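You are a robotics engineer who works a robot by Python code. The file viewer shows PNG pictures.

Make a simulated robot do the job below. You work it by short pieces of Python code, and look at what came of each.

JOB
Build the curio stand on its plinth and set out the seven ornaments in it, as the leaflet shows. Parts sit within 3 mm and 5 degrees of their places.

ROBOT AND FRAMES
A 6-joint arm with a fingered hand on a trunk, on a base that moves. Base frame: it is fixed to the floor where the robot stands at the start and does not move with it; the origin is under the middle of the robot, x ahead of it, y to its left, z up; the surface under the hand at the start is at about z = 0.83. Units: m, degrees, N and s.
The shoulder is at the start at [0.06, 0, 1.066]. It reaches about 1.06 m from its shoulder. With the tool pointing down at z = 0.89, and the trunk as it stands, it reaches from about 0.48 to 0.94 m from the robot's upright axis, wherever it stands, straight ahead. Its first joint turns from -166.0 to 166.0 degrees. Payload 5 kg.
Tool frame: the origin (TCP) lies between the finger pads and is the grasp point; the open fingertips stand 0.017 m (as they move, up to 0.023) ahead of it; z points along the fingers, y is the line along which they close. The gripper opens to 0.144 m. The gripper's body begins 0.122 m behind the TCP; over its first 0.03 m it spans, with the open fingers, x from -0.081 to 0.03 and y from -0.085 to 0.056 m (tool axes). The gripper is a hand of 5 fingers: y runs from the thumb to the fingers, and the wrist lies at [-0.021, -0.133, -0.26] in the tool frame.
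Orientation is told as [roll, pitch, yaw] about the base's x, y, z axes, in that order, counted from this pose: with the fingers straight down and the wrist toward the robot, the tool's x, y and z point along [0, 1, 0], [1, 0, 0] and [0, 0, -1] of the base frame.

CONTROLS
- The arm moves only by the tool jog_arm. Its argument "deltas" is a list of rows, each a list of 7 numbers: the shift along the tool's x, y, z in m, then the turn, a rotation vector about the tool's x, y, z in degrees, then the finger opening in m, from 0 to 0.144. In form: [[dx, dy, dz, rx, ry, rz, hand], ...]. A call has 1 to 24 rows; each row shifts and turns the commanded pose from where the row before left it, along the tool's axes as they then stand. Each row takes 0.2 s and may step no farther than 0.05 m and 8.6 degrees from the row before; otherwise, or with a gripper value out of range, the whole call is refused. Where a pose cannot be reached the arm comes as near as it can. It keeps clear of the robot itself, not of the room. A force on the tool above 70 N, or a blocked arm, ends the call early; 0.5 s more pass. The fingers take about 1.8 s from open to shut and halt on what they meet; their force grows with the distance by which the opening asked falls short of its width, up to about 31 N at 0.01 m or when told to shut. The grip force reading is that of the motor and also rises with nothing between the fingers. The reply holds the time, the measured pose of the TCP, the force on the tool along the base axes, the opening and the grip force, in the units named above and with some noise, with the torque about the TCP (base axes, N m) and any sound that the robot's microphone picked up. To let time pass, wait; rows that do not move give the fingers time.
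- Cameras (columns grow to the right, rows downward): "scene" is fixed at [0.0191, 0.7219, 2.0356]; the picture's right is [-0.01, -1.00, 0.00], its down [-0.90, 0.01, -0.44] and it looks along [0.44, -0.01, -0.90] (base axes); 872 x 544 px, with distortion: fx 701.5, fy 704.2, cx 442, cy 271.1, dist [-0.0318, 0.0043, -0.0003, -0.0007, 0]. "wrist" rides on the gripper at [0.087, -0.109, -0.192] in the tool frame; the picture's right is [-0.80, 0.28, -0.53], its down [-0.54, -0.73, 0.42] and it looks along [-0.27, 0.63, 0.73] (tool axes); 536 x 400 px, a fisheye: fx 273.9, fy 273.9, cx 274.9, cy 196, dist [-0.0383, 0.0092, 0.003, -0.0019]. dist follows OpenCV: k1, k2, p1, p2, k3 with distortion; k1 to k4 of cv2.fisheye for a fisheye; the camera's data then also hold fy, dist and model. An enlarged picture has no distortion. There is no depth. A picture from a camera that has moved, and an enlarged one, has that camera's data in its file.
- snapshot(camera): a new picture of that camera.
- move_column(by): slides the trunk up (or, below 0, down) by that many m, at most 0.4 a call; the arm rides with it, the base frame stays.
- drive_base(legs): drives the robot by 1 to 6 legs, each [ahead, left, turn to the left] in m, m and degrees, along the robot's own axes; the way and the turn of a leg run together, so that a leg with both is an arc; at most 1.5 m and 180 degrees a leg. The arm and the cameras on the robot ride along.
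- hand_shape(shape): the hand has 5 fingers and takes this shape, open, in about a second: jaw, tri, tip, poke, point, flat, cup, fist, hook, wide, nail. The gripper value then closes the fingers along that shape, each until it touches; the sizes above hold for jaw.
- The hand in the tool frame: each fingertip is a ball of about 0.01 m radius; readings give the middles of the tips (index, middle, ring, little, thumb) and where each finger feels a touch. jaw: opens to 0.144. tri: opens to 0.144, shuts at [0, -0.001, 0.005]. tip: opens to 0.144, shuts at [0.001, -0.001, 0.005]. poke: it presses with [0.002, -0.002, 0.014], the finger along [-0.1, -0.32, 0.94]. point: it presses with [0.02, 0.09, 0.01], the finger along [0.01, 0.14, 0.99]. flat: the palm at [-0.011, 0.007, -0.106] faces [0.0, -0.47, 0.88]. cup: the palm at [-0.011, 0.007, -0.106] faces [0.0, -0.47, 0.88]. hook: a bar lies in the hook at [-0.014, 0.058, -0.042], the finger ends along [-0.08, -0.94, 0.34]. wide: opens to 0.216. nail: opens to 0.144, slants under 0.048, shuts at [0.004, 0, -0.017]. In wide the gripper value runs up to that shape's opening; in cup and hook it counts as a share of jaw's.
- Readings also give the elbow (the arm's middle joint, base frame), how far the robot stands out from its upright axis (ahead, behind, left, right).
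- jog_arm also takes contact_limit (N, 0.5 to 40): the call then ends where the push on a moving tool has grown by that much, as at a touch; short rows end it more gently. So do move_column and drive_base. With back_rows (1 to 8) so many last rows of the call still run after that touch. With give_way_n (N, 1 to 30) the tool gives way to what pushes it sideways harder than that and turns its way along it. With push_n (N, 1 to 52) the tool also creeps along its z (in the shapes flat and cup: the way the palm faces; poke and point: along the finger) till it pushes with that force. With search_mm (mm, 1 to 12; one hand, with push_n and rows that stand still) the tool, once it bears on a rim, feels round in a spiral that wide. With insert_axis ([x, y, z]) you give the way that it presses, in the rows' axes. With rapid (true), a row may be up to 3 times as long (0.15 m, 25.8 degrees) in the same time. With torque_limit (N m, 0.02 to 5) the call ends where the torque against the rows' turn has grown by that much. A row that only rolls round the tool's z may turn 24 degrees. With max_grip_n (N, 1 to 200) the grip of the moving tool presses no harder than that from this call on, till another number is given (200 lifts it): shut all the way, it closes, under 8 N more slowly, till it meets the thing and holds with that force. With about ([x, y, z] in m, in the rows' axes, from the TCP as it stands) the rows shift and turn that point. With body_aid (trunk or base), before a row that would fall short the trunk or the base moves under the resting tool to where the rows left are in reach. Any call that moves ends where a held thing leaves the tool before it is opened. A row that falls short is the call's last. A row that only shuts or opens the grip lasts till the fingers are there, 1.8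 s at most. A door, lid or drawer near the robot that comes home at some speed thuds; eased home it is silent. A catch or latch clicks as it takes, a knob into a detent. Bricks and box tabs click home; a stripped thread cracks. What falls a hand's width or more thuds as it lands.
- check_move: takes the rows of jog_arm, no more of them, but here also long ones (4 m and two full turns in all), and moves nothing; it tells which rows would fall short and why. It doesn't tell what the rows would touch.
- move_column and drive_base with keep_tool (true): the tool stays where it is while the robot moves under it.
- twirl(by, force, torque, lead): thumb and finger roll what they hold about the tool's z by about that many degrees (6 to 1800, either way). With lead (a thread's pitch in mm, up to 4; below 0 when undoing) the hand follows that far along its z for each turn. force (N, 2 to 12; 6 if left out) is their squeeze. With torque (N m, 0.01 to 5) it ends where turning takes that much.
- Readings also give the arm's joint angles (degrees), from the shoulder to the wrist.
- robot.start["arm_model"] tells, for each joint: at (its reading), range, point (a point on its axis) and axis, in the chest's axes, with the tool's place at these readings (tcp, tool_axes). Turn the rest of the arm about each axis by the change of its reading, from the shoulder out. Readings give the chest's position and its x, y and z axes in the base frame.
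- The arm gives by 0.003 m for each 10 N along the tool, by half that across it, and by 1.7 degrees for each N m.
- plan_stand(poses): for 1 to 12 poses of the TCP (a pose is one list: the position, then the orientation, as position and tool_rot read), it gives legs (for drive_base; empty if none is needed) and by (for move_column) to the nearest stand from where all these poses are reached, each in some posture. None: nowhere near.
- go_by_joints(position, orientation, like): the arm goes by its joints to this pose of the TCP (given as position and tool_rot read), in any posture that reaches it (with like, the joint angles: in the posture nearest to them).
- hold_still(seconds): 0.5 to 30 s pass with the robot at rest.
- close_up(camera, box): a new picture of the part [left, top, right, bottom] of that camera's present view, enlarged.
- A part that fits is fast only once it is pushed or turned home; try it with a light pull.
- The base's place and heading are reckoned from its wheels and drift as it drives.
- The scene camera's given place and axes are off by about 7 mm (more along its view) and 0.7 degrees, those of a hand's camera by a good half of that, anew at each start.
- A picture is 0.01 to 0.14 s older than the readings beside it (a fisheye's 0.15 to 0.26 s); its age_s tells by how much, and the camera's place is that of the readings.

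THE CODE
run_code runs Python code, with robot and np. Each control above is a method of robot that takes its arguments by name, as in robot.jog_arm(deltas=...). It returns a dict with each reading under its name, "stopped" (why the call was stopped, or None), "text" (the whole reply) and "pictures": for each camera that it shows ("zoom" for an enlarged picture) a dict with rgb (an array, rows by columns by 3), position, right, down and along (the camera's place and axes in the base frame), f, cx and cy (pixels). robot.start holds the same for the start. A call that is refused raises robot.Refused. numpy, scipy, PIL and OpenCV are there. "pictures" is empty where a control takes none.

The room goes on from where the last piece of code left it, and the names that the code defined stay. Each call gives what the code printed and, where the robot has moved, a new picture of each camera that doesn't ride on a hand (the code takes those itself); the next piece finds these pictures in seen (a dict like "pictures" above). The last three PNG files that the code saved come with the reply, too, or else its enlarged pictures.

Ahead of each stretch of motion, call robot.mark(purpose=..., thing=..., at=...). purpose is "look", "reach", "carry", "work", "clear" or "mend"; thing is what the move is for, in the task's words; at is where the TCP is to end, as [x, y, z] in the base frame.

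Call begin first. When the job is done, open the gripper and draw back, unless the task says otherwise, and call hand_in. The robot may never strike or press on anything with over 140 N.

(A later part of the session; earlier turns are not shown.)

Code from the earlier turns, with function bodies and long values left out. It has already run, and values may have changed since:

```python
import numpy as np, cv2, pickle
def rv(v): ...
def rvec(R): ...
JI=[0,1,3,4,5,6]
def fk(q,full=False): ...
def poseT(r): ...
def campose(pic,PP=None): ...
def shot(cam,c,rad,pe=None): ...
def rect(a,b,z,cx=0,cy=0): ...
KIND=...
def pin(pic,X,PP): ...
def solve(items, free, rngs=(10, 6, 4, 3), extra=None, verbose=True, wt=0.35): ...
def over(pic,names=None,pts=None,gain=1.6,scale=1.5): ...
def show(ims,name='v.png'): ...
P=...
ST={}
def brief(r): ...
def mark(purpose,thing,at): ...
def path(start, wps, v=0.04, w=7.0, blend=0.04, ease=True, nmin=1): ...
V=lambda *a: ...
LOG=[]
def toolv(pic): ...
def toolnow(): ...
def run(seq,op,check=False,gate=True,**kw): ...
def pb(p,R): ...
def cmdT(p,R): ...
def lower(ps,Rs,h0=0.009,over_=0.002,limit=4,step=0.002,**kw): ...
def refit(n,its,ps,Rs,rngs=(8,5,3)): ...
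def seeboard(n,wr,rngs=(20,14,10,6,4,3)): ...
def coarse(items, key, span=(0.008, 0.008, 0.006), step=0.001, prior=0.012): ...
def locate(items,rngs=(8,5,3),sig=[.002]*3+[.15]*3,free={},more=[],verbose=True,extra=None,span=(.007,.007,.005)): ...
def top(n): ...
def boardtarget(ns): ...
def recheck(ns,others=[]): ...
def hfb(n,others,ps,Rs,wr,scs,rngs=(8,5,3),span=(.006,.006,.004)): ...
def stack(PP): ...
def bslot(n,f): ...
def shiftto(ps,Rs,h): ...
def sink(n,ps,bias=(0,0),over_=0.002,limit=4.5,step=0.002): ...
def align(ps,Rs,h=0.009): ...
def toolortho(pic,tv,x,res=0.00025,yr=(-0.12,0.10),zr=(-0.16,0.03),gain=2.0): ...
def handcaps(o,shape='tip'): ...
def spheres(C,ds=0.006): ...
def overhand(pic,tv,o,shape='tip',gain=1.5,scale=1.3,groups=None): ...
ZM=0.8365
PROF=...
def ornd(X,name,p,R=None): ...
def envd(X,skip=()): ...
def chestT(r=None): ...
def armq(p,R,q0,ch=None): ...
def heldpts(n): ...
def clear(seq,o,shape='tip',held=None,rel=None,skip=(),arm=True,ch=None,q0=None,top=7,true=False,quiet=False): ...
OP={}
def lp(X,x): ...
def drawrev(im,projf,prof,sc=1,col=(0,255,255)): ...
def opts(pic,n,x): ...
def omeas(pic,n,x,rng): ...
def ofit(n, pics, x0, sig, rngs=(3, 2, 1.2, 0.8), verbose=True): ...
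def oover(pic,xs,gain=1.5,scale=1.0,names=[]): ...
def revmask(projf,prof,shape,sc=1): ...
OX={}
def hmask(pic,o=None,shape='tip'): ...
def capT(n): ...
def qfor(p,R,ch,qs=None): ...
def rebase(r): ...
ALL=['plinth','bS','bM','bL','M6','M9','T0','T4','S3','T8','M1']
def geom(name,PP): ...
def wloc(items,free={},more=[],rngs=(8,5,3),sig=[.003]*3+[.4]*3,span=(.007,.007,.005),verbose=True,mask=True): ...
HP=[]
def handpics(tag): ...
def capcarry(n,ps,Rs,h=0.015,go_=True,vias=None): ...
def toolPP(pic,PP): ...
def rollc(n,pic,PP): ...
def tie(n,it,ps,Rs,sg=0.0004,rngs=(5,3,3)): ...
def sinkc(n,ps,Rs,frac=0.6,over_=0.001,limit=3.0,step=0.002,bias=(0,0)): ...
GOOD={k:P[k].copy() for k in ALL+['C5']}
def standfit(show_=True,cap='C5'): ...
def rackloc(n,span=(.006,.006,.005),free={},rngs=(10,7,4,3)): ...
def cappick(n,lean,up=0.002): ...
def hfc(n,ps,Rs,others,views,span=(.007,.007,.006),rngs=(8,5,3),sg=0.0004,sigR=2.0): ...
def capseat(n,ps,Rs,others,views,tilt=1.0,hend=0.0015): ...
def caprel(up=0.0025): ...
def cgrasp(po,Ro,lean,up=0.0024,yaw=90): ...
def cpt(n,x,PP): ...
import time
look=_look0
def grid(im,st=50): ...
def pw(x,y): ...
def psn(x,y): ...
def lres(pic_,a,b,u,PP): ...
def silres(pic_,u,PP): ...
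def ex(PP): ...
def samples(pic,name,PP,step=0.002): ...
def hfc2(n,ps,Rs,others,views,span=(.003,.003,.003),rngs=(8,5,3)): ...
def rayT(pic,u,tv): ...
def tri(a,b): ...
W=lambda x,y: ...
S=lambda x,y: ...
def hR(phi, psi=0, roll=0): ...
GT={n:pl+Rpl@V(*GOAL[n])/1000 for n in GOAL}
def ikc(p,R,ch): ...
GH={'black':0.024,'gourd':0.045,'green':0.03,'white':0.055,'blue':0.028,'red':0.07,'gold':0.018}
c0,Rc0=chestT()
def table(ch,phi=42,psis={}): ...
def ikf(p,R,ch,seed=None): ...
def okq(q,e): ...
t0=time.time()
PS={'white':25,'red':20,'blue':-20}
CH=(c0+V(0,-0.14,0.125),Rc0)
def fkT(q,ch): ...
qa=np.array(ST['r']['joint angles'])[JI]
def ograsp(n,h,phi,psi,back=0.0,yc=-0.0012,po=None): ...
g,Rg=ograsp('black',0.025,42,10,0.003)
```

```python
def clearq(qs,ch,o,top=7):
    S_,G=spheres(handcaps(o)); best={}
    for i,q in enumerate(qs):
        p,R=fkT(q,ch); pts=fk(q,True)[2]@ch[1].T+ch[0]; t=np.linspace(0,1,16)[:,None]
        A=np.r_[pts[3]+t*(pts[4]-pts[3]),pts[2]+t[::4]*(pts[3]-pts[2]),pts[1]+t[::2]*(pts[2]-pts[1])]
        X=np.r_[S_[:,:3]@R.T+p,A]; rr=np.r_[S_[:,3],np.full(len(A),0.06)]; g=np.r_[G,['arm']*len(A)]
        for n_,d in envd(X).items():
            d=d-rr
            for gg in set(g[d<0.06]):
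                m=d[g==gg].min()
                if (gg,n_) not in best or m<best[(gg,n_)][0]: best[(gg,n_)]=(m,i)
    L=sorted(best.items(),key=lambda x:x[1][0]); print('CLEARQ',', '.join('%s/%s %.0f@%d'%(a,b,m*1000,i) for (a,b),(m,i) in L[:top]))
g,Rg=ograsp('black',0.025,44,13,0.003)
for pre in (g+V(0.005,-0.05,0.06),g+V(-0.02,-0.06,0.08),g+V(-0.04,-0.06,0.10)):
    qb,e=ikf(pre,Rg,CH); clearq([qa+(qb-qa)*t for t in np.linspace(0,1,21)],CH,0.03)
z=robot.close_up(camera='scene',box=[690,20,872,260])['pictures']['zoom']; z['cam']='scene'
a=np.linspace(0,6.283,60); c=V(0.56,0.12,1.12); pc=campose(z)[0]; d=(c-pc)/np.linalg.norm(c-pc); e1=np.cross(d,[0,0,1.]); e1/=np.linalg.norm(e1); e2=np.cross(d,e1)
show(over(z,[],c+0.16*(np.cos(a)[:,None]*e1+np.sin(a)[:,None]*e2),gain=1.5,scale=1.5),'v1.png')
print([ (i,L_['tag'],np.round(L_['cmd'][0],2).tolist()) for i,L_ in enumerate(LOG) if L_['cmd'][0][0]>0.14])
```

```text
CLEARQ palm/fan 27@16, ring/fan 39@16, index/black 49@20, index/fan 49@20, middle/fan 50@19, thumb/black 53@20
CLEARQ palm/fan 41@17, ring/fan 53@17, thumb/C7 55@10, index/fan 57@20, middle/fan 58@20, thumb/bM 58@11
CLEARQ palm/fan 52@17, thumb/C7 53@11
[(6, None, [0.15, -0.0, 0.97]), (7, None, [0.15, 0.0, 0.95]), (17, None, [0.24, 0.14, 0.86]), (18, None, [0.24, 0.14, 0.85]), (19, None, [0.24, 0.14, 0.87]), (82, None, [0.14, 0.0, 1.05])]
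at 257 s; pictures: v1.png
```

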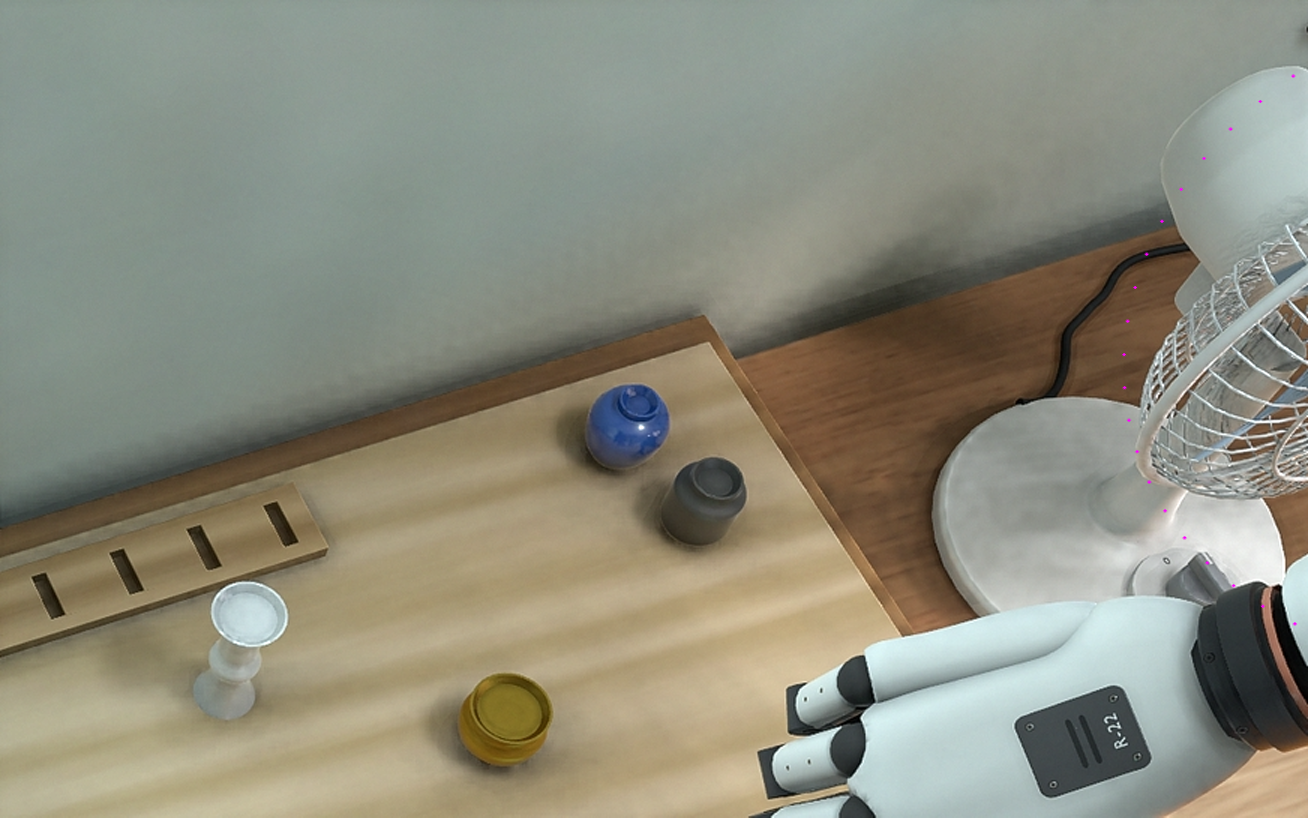

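```python
mark('reach','black jar',g)
r=robot.move_column(by=0.125); rebase(r)
r=robot.drive_base(legs=[[-0.14,0,0]]); rebase(r)
CH=chestT(); qa=np.array(r['joint angles'])[JI]
pre=g+V(-0.015,-0.06,0.075); OFF0=V(0.003,-0.003,-0.004)
qb,e=ikf(pre-OFF0,Rg,CH); print(qb,e); clearq([qa+(qb-qa)*t for t in np.linspace(0,1,21)],CH,0.03)
```

```text
t=258.6 stop: None | p [0.1498 0.0058 1.1817] F [-0.4 -0.3  0. ] open 0.0267 grip 0.1 tips [0.0008, 0.0234, 0.0067] [-0.0008, -0.0243, 0.0033] q [26.0, -6.7, 0.0, 114.2, 13.4, 94.0, -163.6]
[0.0157, 0.1248, 18.7] [ 0.1065 -0.4795  1.1662]
t=260.3 stop: None | p [ 0.1524 -0.1371  1.181 ] F [-0.6 -0.6  0.3] open 0.0267 grip 0.1 tips [0.0008, 0.0234, 0.0067] [-0.0008, -0.0243, 0.0033] q [26.3, -6.7, 0.0, 114.4, 13.8, 94.0, -164.1]
[-0.1182, 0.0798, 18.9] [ 0.1057 -0.6225  1.1652]
[ 11.8163  44.4572  94.0395  61.5688 -25.2724  25.371 ] 1.5411048620827342e-07
CLEARQ palm/fan 40@17, ring/fan 52@17, thumb/C7 56@10, index/fan 57@20, middle/fan 57@20
at 260 s; pictures: scene
```

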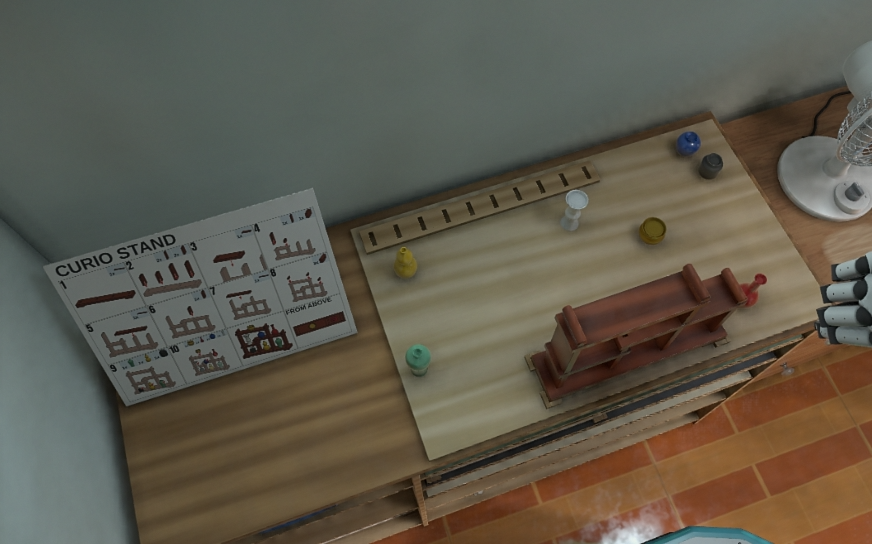

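```python
ALLC=ALL+['C2','C5','C7']
sc=[(shot('scene',c,0.055),ALLC) for c in [V(-0.14,0,1.05),V(0.04,0,1.06),V(0.13,0,0.98),V(-0.06,-0.02,0.96),V(-0.14,-0.02,0.9),V(0.08,-0.03,0.89)]]
solve(sc,{**{k:(None,[.0007,.0007,.0003,.1,.1,.4]) for k in ('bL','bM','bS')},**{k:(None,[.0007,.0007,.0005,.5,1.5,1.5]) for k in ('C2','C5','C7')}},rngs=(5,3,3),verbose=False)
for k in ['bS','bM','bL','C2','C5','C7']: print(k,P[k],P[k]-GOOD[k])
show([over(a,gain=1.5,scale=0.75) for a,_ in sc[:3]],'v1.png')
REF={'sc':sc,'P':{k:P[k].copy() for k in ALLC}}
x=pb(pre-OFF0,Rg); like=[float(v) for v in (qb[0],qb[1],0,qb[2],qb[3],qb[4],qb[5])]
r=robot.go_by_joints(position=x[:3],orientation=x[3:],like=like)
ST['r']=r; brief(r); print(poseT(r)[0]-(pre-OFF0), rvec(poseT(r)[1]@Rg.T))
ST['pose']=(pre-OFF0,Rg); ST['bias']=np.zeros(3); ST['off']=OFF0.copy(); ST['offR']=np.zeros(3)
```

```text
bS [-0.1001  0.0007  0.9448  0.03   -0.0223  0.3246] [-0.      0.     -0.      0.0108 -0.0114 -0.0384]
bM [ 0.051   0.0018  0.985  -0.1061  0.0704  0.4309] [ 0.      0.     -0.     -0.051   0.0684  0.1928]
bL [-0.0505  0.0008  1.0694 -0.0157  0.0024  0.3675] [-0.0006  0.      0.0005 -0.0307  0.0577  0.009 ]
C2 [-0.1508 -0.0001  1.07    0.1747  0.5766 -0.17  ] [-0.0001 -0.0004  0.0008  0.1447  0.6266 -0.49  ]
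C5 [ 0.0503  0.0014  1.0703 -0.3304  1.2536  0.9928] [-0.0002  0.      0.0012 -0.3454  1.3089  0.6343]
C7 [ 0.1516  0.003   0.9853 -0.0428 -0.0277  0.6033] [ 0.0004  0.0009  0.0005  0.0132 -0.0915  0.3223]
t=266.4 stop: None | p [0.3095 0.2276 0.9454] F [ 0.1  0.2 -0.5] open 0.0267 grip 0.1 tips [0.0008, 0.0234, 0.0067] [-0.0008, -0.0243, 0.0033] q [11.9, 44.0, 0.0, 94.6, 61.3, -25.2, 25.6]
[-0.0001 -0.001   0.0018] [-0.1199  0.075  -0.0599]
at 266 s; pictures: scene, v1.png
```

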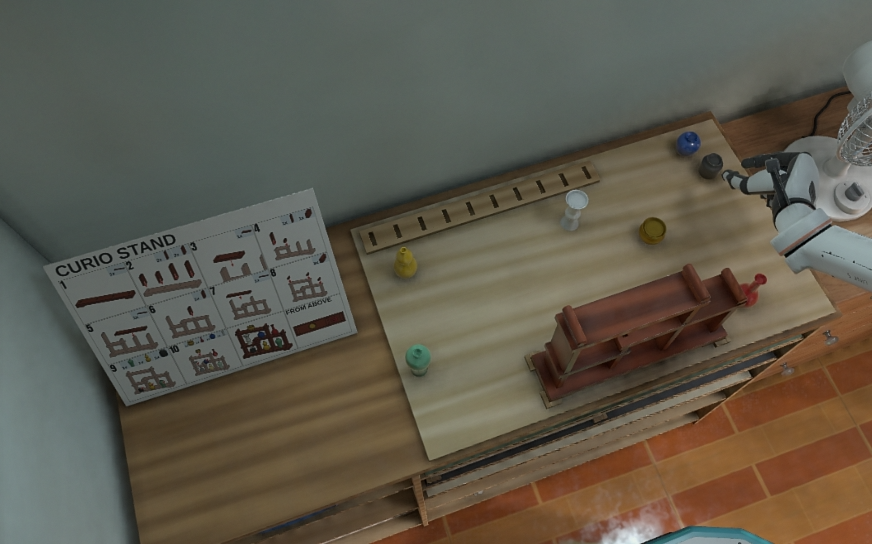

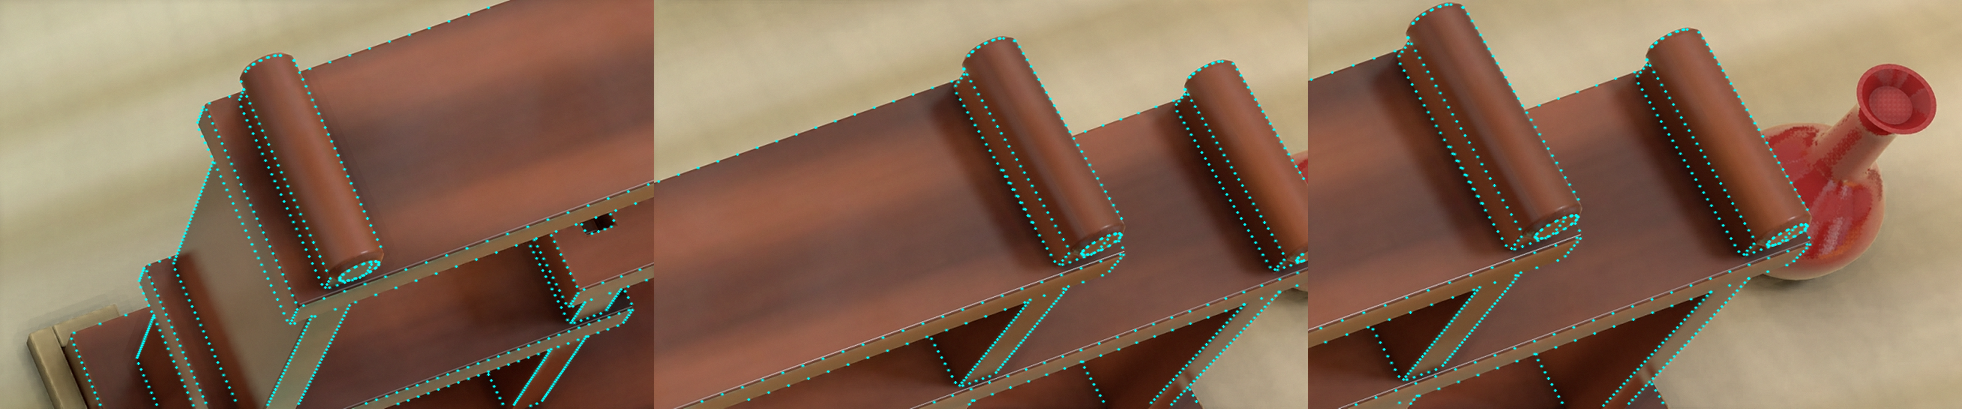

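```python
k,it=look([(OP['black']+V(-0.01,0.03,0.022),0.075,[]),(OP['black']+V(0,0,0.022),0.04,[])])
handpics('o26side'); h=HP[-1]
show([grid(overhand(h['s'],h['tv'],0.026,gain=1.9,scale=1.9,groups=['thumb','index']))],'v1.png')
xs={n:np.r_[OP[n],0,0] for n in ('black','blue')}
show([oover(a,xs,gain=1.5,scale=1.6) for a,_ in it],'v2.png'); print(OX)
```

```text
{'gourd': array([-0.3284,  0.284 ,  0.8365,  0.    ,  0.    ]), 'green': array([-0.3657,  0.0927,  0.8365,  0.    ,  0.    ]), 'white': array([0.0084, 0.277 , 0.8365, 0.    , 0.    ]), 'gold': array([0.1425, 0.196 , 0.8365, 0.    , 0.    ]), 'blue': array([0.3039, 0.3542, 0.8365, 0.    , 0.    ]), 'black': array([0.3247, 0.2927, 0.8365, 0.    , 0.    ]), 'red': array([0.2451, 0.0182, 0.8365, 0.    , 0.    ])}
at 266 s; pictures: v1.png, v2.png
```

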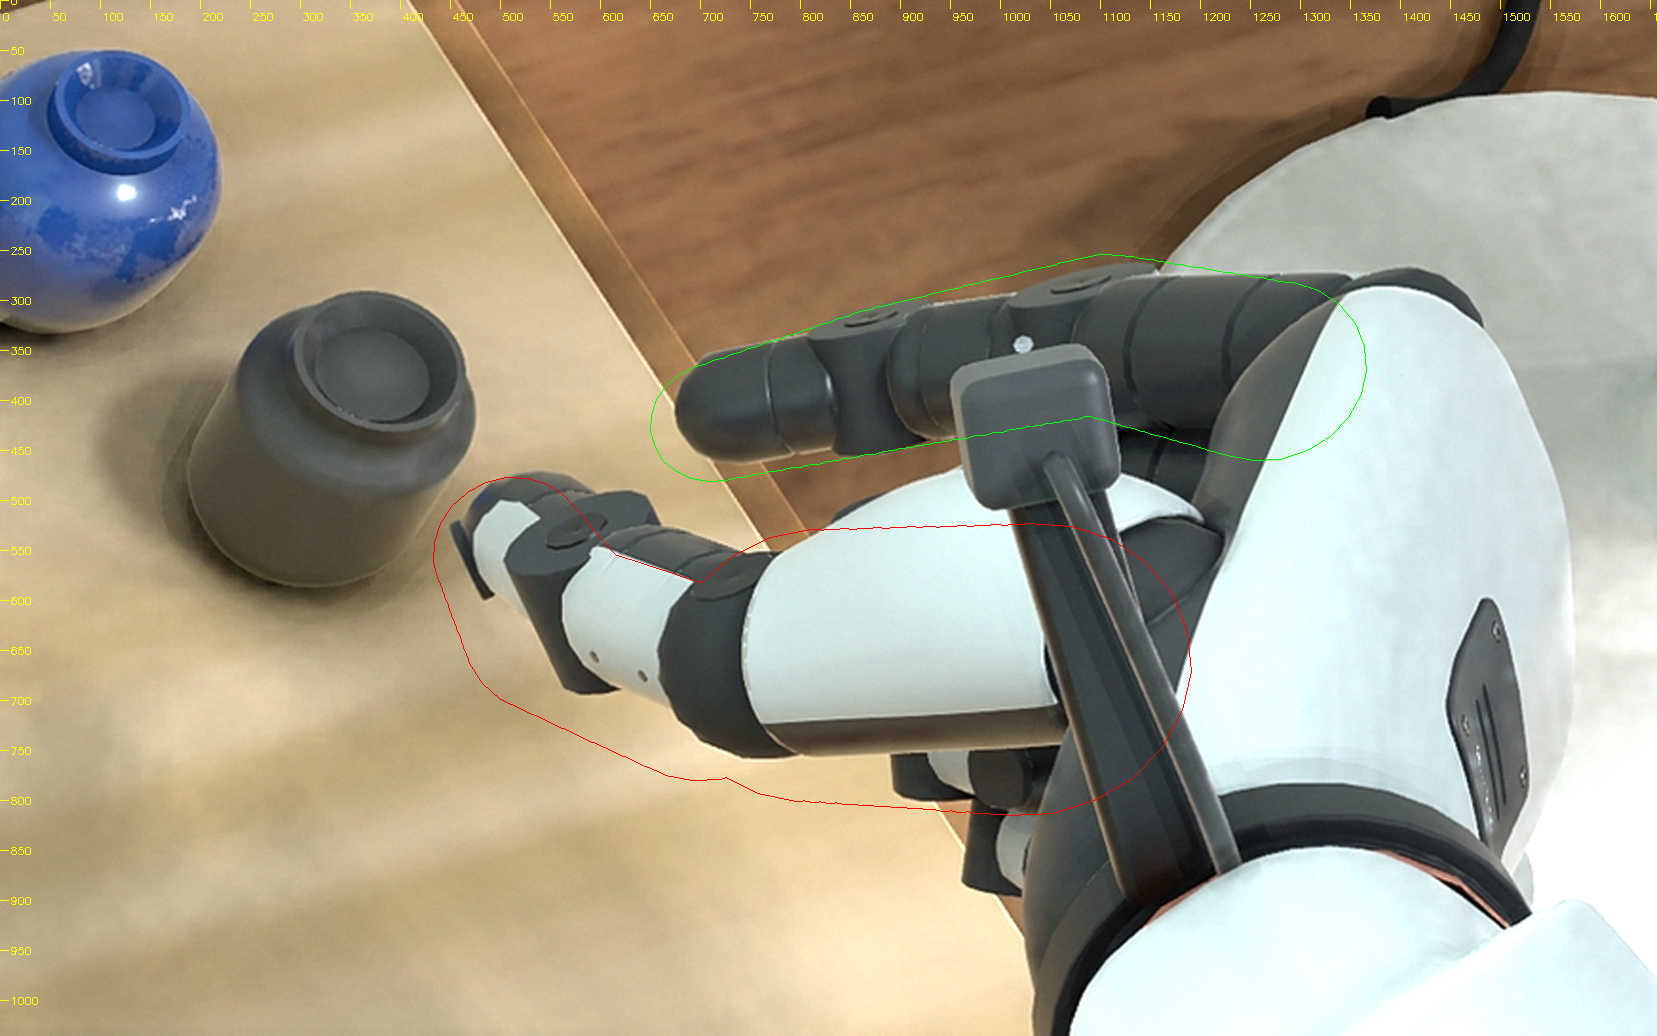

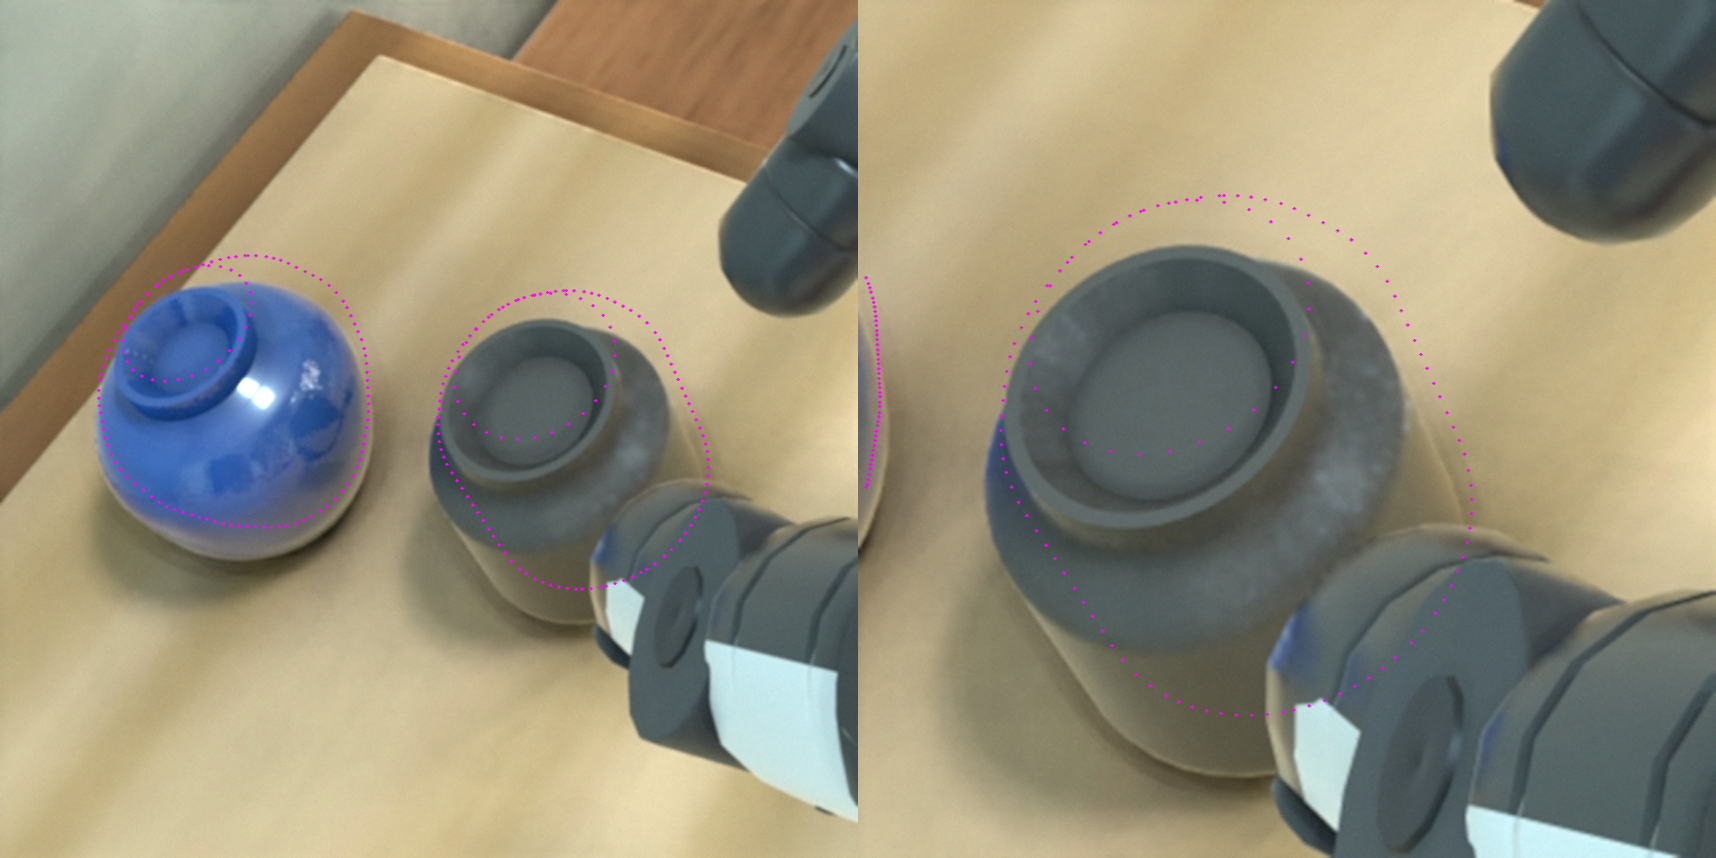

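```python
src=r'''
KIND['matk']='matk'
_geom2=globals().get('_geom2') or geom
def geom(name,PP):
    if name!='matk': return _geom2(name,PP)
    a,b=PP['mt']; E=[]
    for p0,p1 in rect(a,b,0):
        p0=np.array(p0);p1=np.array(p1)
        for t in np.arange(8)/8: E.append((p0+(p1-p0)*t,p0+(p1-p0)*(t+1/8)))
    return np.array(E,float),np.array([((-a/2,-b/2,-0.003),(a/2,b/2,-0.0004))],float)
_envd0=globals().get('_envd0') or envd
def envd(X,skip=()): return _envd0(X,tuple(skip)+('matk',))
def ox(n,PP=None): return (PP or P)['o_'+n]
def ores(pic,n,m,PP,wt=1.0):
    L,nn,uv,_=m; x=PP['o_'+n]; R=rv([x[3],x[4],0]); pc,Rc=campose(pic,PP); s=pic['f']/((x[:3]-pc)@Rc[:,2])/1000
    return ((pin(pic,L@R.T+x[:3],PP)[0]-uv)*nn).sum(1)/s
def fit2(items,oitems,free,rngs=(4,2.5,1.5,1.0),verbose=True,extra=None,ow=1.2):
    # items: [(pic,[parts])], oitems: [(pic,[ornaments])]; rngs in mm
    free={k:(P[k].copy() if m is None else m,s) for k,(m,s) in free.items()}
    for rg in rngs:
        ms=[]
        for pic,ns in oitems:
            for n in ns:
                x=ox(n); pc,Rc=campose(pic); s=pic['f']/((x[:3]-pc)@Rc[:,2])/1000; m=omeas(pic,n,x,max(rg*s,2.5))
                if m and len(m[0]): ms.append((pic,n,m))
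        def ex(PP):
            e=np.concatenate([ores(p_,n,m,PP) for p_,n,m in ms]) if ms else np.zeros(0); c=max(rg/3,0.3)
            e=np.sign(e)*c*np.sqrt(np.log1p((e/c)**2))*ow
            return np.r_[e,extra(PP)] if extra else e
        SD=solve(items,free,rngs=(max(3,min(rg*3.5,14)),),verbose=False,extra=ex)
    if verbose:
        for k in free: print(k,P[k],'+-',SD[k])
        print('ofit',[(n,len(m[0]),m[3],round(float(np.median(np.abs(ores(p_,n,m,P)))),2)) for p_,n,m in ms])
    for k in free:
        if k.startswith('o_'): OP[k[2:]]=P[k][:3].copy()
def oshow(pic,ns,names=[],**kw): return oover(pic,{n:ox(n) for n in ns},names=names,**kw)
def settool(pic):
    p,R=toolv(pic); ST['off']=p-ST['pose'][0]; ST['offR']=rvec(R@ST['pose'][1].T); ST['tv']=(p,R); LOG[-1]['tv']=(p,R)
    print('tool seen',p,'off',ST['off'],ST['offR'],'read-cmd',poseT(ST['r'])[0]-ST['pose'][0])
def oloc(views,free={},sc=[],rngs=(8,5,3,1.5,1.0),sig=[.004]*3+[.3]*3,span=None,extra=None,verbose=True):
    # views: [(centre,radius,[parts],[ornaments])]; sc: [(pic,[parts],[ornaments])]
    k,it=look([(c,rad,ps_) for c,rad,ps_,_ in views]); m0=P[k].copy()
    for p,_ in it: hmask(p)
    if span is not None:
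        b=coarse(it,k,span)
        if ST.get('held') in PROF: P['o_'+ST['held']]=ox(ST['held'])+np.r_[b,0,0]
    oi=[(p,v[3]) for (p,_),v in zip(it,views)]+[(p,o_) for p,_,o_ in sc]; ei=it+[(p,a) for p,a,_ in sc]
    for p,_ in it: p['hand']=(p['hand'][0],toolv(p))
    fit2(ei,oi,{k:(m0,sig),**free},rngs=rngs,extra=extra,verbose=verbose); settool(it[0][0]); return it
'''
exec(src); open('/workdir/runs/start0/lib8.py','w').write(src)
s=open('/workdir/runs/start0/lib2.py').read(); a=s.index('def measure'); b=s.index('def eres')
src=s[a:b].replace("(red>0.18)","((red>0.18)|(name in('rack','matk')))"); exec(src); open('/workdir/runs/start0/lib8.py','a').write(src)
for n in OP: P['o_'+n]=np.r_[OP[n],0,0]
b=robot.snapshot(camera='scene')['pictures']['scene']; b['cam']='scene'
def onz(pic,u,z):
    pc,Rc=campose(pic); d=Rc@V((u[0]-pic['cx'])/pic['f'],(u[1]-pic['cy'])/pic['f'],1); return pc+d*(z-pc[2])/d[2]
print(onz(h['s'],V(424,0)/1.9,ZM), [onz(b,u,ZM) for u in [(355,229),(712,120),(835,313),(429,458)]])
```

```text
[0.4025 0.3845 0.8365] [array([-0.3938,  0.4038,  0.8365]), array([0.3943, 0.4063, 0.8365]), array([ 0.3911, -0.0614,  0.8365]), array([-0.4002, -0.0619,  0.8365])]
at 266 s; pictures: none, as the robot has not moved
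```

```python
P['matk']=V(0.0,0.173,ZM,0,0,0.22); P['mt']=V(0.8,0.472)
ms_=[(hmask(shot('scene',V(u,v,ZM),0.06)),['matk']) for u,v in [(0.36,0.39),(-0.39,0.39),(-0.39,-0.05),(0.38,-0.04),(0.15,0.41),(-0.39,0.15)]]
solve(ms_,{'matk':(None,[.004,.004,0,0,0,.3]),'mt':(None,[.008,.008])},rngs=(22,14,8,4,3))
show([over(a,['matk'],gain=1.3,scale=0.55) for a,_ in ms_[:4]],'v2.png')
it=oloc([(OP['black']+V(0,0,0.022),0.042,[],['black']),(OP['blue']+V(0,0,0.022),0.042,[],['blue']),(V(0.37,0.36,ZM),0.08,['matk'],[]),(V(0.12,0.38,ZM),0.09,['matk','rack'],[])])
show([oshow(a,['black','blue'],['matk','rack'],gain=1.3,scale=0.92) for a,_ in it],'v1.png')
```

```text
matk [-0.0013  0.1714  0.8365  0.      0.      0.2063] +- [0.0001 0.     0.     0.     0.     0.0075]
mt [0.8039 0.4719] +- [0.0001 0.0001]
fit: [('matk', 108, 108, 0.1), ('matk', 87, 87, 0.24), ('matk', 84, 84, 0.29), ('matk', 96, 96, 0.32), ('matk', 83, 83, 0.13), ('matk', 63, 64, 0.1)]
pe86 [ 0.012  -0.003  -0.0033  0.335   0.2382  0.129 ] +- [0.0007 0.0006 0.0005 0.115  0.0701 0.0756]
ofit [('black', 99, 104, 0.36), ('blue', 120, 127, 0.43)]
tool seen [0.3179 0.2272 0.9394] off [ 0.0083 -0.0013 -0.0042] [ 0.3587  0.3051 -0.0814] read-cmd [-0.0001 -0.001   0.0018]
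at 266 s; pictures: v2.png, v1.png
```

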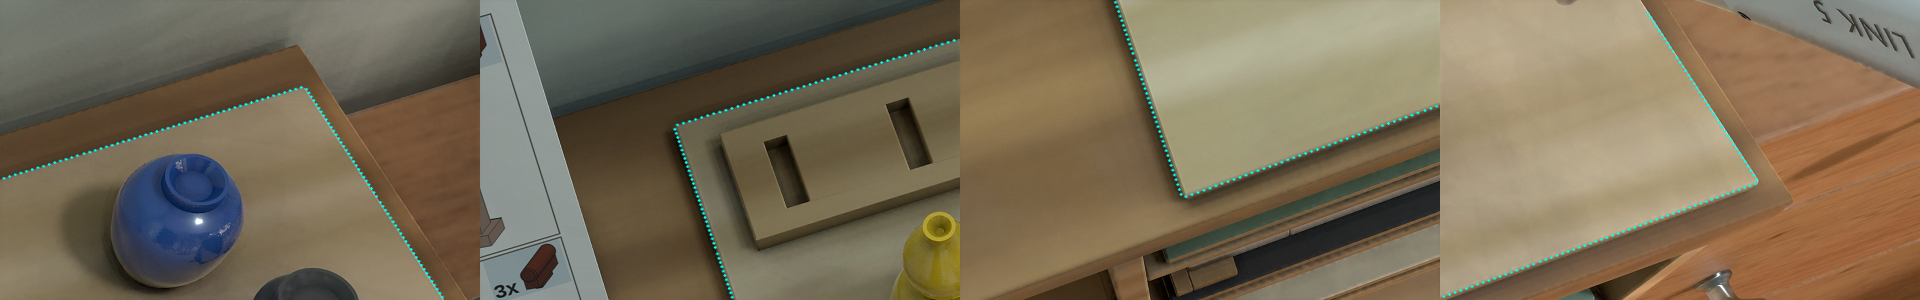

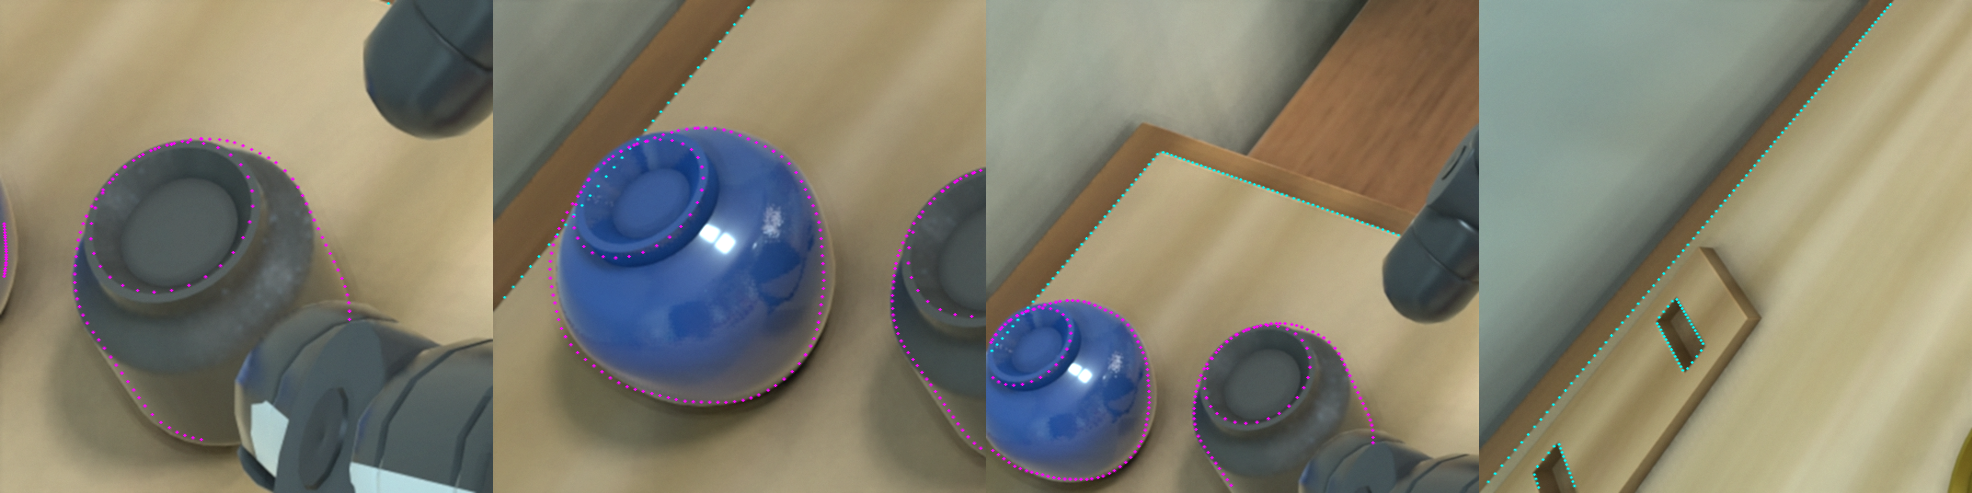

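```python
k=it[0][0]['pe']
so=[hmask(shot('scene',OP[n]+V(0,0,0.024),0.036)) for n in ('black','blue')]
fit2(it,[(it[0][0],['black']),(it[1][0],['blue']),(so[0],['black']),(so[1],['blue'])],{k:(None,[.002]*3+[.2]*3),'o_black':(None,[.002,.002,0,0,0]),'o_blue':(None,[.002,.002,0,0,0])},rngs=(2,1.5,1,1))
settool(it[0][0])
show([oshow(it[0][0],['black'],gain=1.4,scale=0.95),oshow(it[1][0],['blue'],gain=1.4,scale=0.95),oshow(so[0],['black'],gain=1.5,scale=0.93)[:,150:660],oshow(so[1],['blue'],gain=1.5,scale=0.93)[:,180:640]],'v1.png')
h=HP[-1]; h['tv']=ST['tv']
S2=lambda x,y: rayT(h['s'],V(x,y)/1.9-0.24,h['tv'])
h0=HP[-2]; W0=lambda x,y: rayT(h0['w'],V(x,y)/2-0.25,h0['tv'])
print('scene dir in tool',S2(800,400)[1])
for nm,w_,s_ in [('PIP',(662,176),(1081,284)),('DIP',(540,335),(872,319)),('thIP',(418,778),(576,529)),('thMCP',(575,810),(720,580)),('tip',(503,473),(732,405))]:
    print(nm,*tri(W0(*w_),S2(*s_)))
show([grid(overhand(h['s'],h['tv'],0.026,gain=1.9,scale=1.9,groups=['thumb','index']))],'v2.png')
```

```text
pe86 [ 0.0114 -0.0036 -0.0038  0.4452  0.1859  0.0827] +- [0.0007 0.0006 0.0005 0.1045 0.0704 0.0728]
o_black [0.3241 0.2923 0.8365 0.     0.    ] +- [0.0001 0.0001 0.     0.     0.    ]
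o_blue [0.304  0.3539 0.8365 0.     0.    ] +- [0.0001 0.0001 0.     0.     0.    ]
ofit [('black', 102, 103, 0.39), ('blue', 124, 127, 0.39), ('black', 121, 122, 0.3), ('blue', 123, 123, 0.25)]
tool seen [0.3176 0.2269 0.9392] off [ 0.008  -0.0016 -0.0044] [ 0.4691  0.253  -0.1277] read-cmd [-0.0001 -0.001   0.0018]
scene dir in tool [-0.3888  0.6192  0.6822]
PIP [  7.396   63.7166 -30.9041] 0.33934076971966753
DIP [ 11.0854  36.8166 -12.8101] 1.7315901284089135
thIP [ 12.9834 -41.5353 -26.5581] 1.842293841058201
thMCP [ 16.2938 -53.4196 -69.3598] 1.528762247528909
tip [ 0.8458 21.9705  5.0795] 0.5459579818412417
at 266 s; pictures: v1.png, v2.png
```

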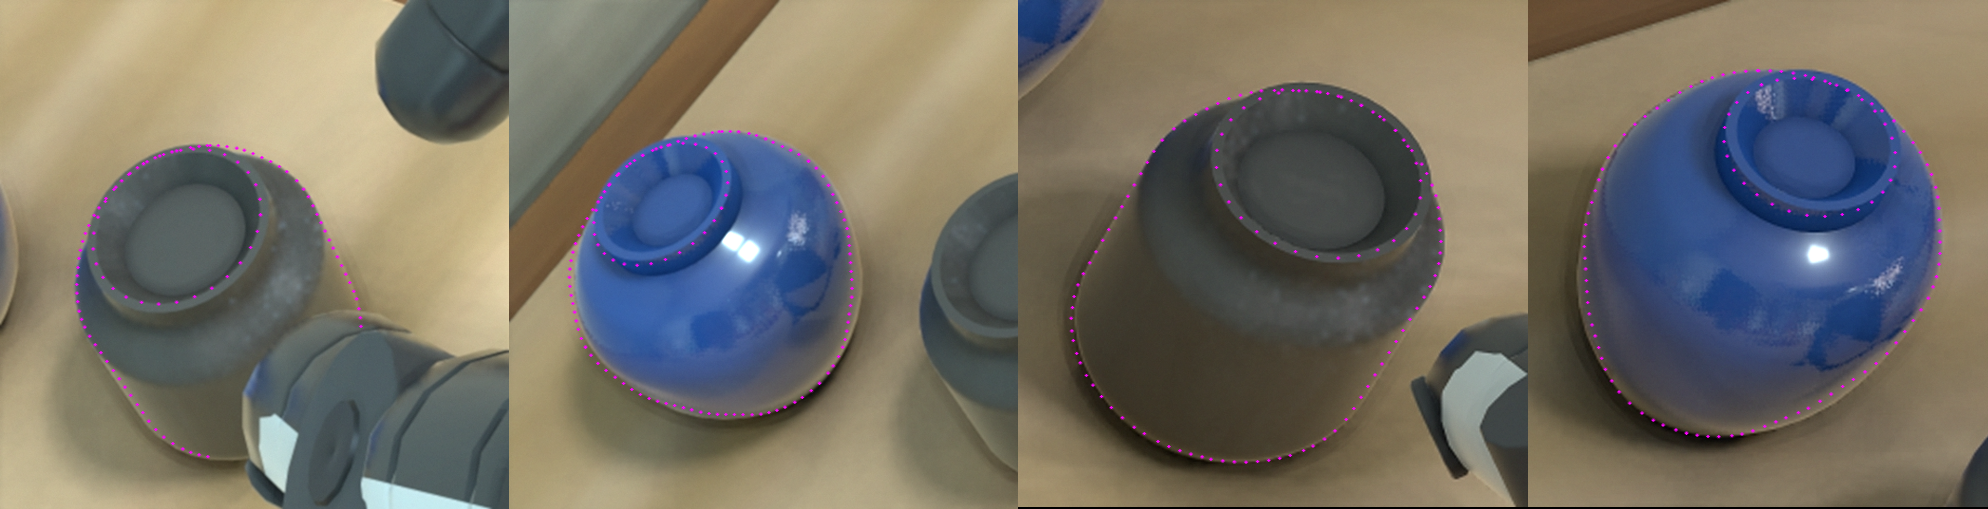

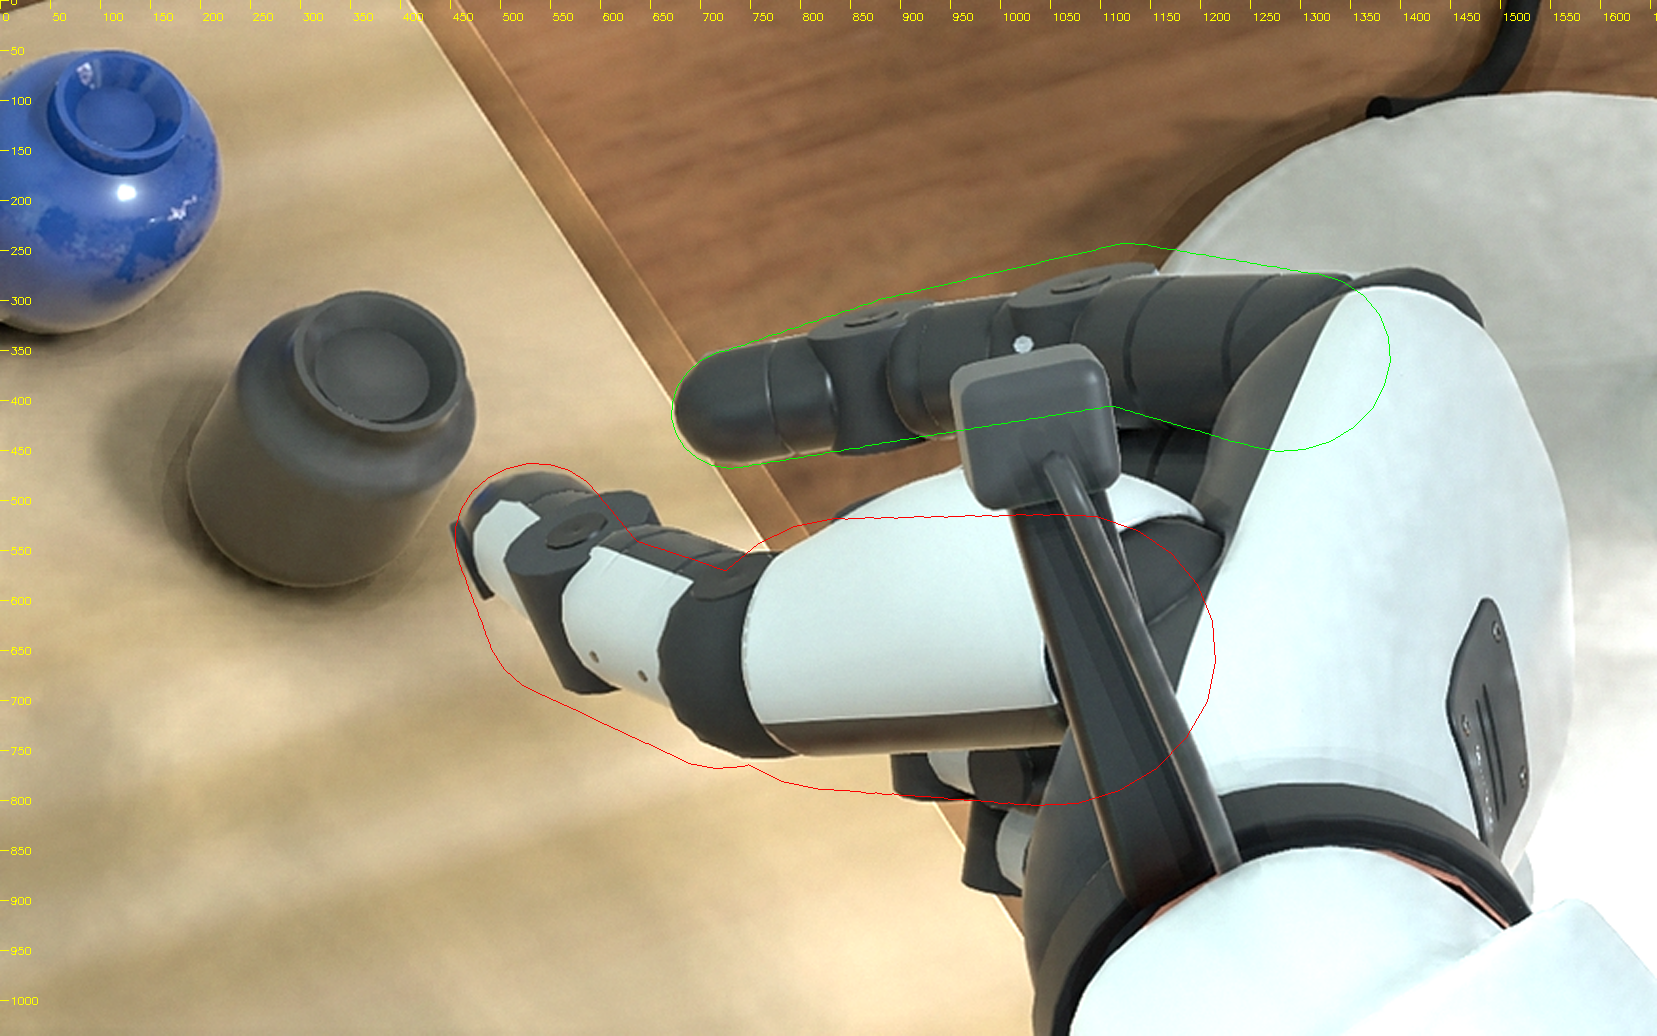

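```python
src=r'''
_hc0=globals().get('_hc0') or handcaps
def handcaps(o,shape='tip'):
    C=_hc0(o,shape); g=o-0.026; f=o-0.05
    T_=(0.0008,o/2+0.0103,0.006); D=(0.002,0.0338+0.42*g,-0.0155); Q=(0.006,0.0445+0.27*g,-0.047); M=(0.011,0.033,-0.094)
    C['index']=[(T_,D,0.0100,0.0112),(D,Q,0.0112,0.012),(Q,M,0.012,0.014)]
    IP=(0,-0.0525-0.35*f,-0.026); MC=(0.002,-0.057-0.15*f,-0.067)
    C['thumb']=[((0,-(o/2+0.0116),0.004),IP,0.0118,0.013),(IP,MC,0.013,0.0145),((0.006,-0.052-0.1*f,-0.088),(0.010,-0.040,-0.125),0.020,0.023)]
    C['ring']=C['ring']+[((-0.036,0.03,-0.055),(-0.036,-0.005,-0.052),.012,.011),((-0.056,0.02,-0.065),(-0.054,-0.008,-0.062),.011,.011)]
    C['middle']=C['middle']+[((-0.012,0.036,-0.05),(-0.012,0.005,-0.043),.012,.011)]
    return C
def still(seq,n=1): return list(seq)+[seq[-1]]*n
def oattach(n):
    p,R=toolnow(); x=ox(n); ST['held']=n; ST['rel']=((x[:3]-p)@R,R.T@rv([x[3],x[4],0]))
def ofollow():
    p,R=toolnow(); t,Q=ST['rel']; n=ST['held']; a=(R@Q)[:,2]; P['o_'+n]=np.r_[p+R@t,-np.degrees(np.arcsin(a[1])),np.degrees(np.arcsin(a[0]))]; OP[n]=P['o_'+n][:3].copy()
def ocmd(po,psi,lvl=1.0):
    # command that stands the held ornament upright at po with the fingers pointing psi to the left
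    p,R=toolnow(); t,Q=ST['rel']; a=(R@Q)[:,2]; ax=np.cross(a,V(0,0,1)); R1=rv(np.degrees(ax)*lvl)@R
    y=R1[:,1]; R2=rv([0,0,psi-np.degrees(np.arctan2(y[1],y[0]))])@R1
    return cmdT(po-R2@t,R2)
'''
exec(src); open('/workdir/runs/start0/lib8.py','a').write(src)
g,Rg=ograsp('black',0.027,44,13,0.0035); gc,Rc=cmdT(g,Rg)
seq=still(path(ST['pose'],[(gc-Rc@V(0,0,0.045),Rc),(gc,Rc)],v=0.016,blend=0.02))
clear(seq,0.058)
mark('reach','black jar',g); r=run(seq,0.058)
it=oloc([(OP['black']+V(0,0,0.022),0.045,[],['black']),(OP['blue']+V(0,0,0.022),0.042,[],['blue']),(V(0.37,0.36,ZM),0.08,['matk'],[]),(V(0.12,0.38,ZM),0.09,['matk','rack'],[])],rngs=(4,2.5,1.5,1))
p,R=ST['tv']; tips=p+np.array(ST['r']['fingertips'])@R.T; print((tips[[0,4]]-OP['black']),g-p); handpics('o58'); h=HP[-1]
show([oshow(it[0][0],['black'],gain=1.4,scale=1.3),overhand(h['s'],h['tv'],0.058,gain=1.8,scale=1.3,groups=['thumb','index','middle','ring'])],'v1.png')
```

```text
CLEAR mm: thumb/black 7@8, index/black 10@8, thumb/mat 15@8, index/mat 17@8, middle/black 21@8, ring/mat 24@8, arm/C7 34@8 | rows 10
   q min [ 12.  45.  77.  58. -25.  21.   0.] max [ 13.3  60.3  93.7  64.  -24.   27.9   0. ] end [ 12.  60.  77.  64. -24.  21.   0.]
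t=268.8 stop: None | p [0.3198 0.2849 0.8707] F [-0.2  0.6  0.2] open 0.0566 grip 0.1 tips [0.0005, 0.039, 0.006] [-0.0004, -0.0401, 0.0038] q [11.6, 59.7, 0.0, 77.3, 66.0, -24.5, 20.2]
pe87 [ 0.0101 -0.0021 -0.003   0.297   0.1312 -0.0447] +- [0.0005 0.0005 0.0004 0.1192 0.0613 0.0735]
ofit [('black', 103, 103, 0.43), ('blue', 122, 123, 0.35)]
tool seen [0.3265 0.2849 0.8657] off [ 0.0074 -0.0014 -0.0053] [ 0.4594 -0.0042 -0.2658] read-cmd [ 0.0007 -0.0013 -0.0003]
[[ 0.0394  0.0058  0.0256]
 [-0.0372 -0.014   0.0261]] [ 0.0006 -0.0002  0.0009]
at 269 s; pictures: scene, v1.png
```

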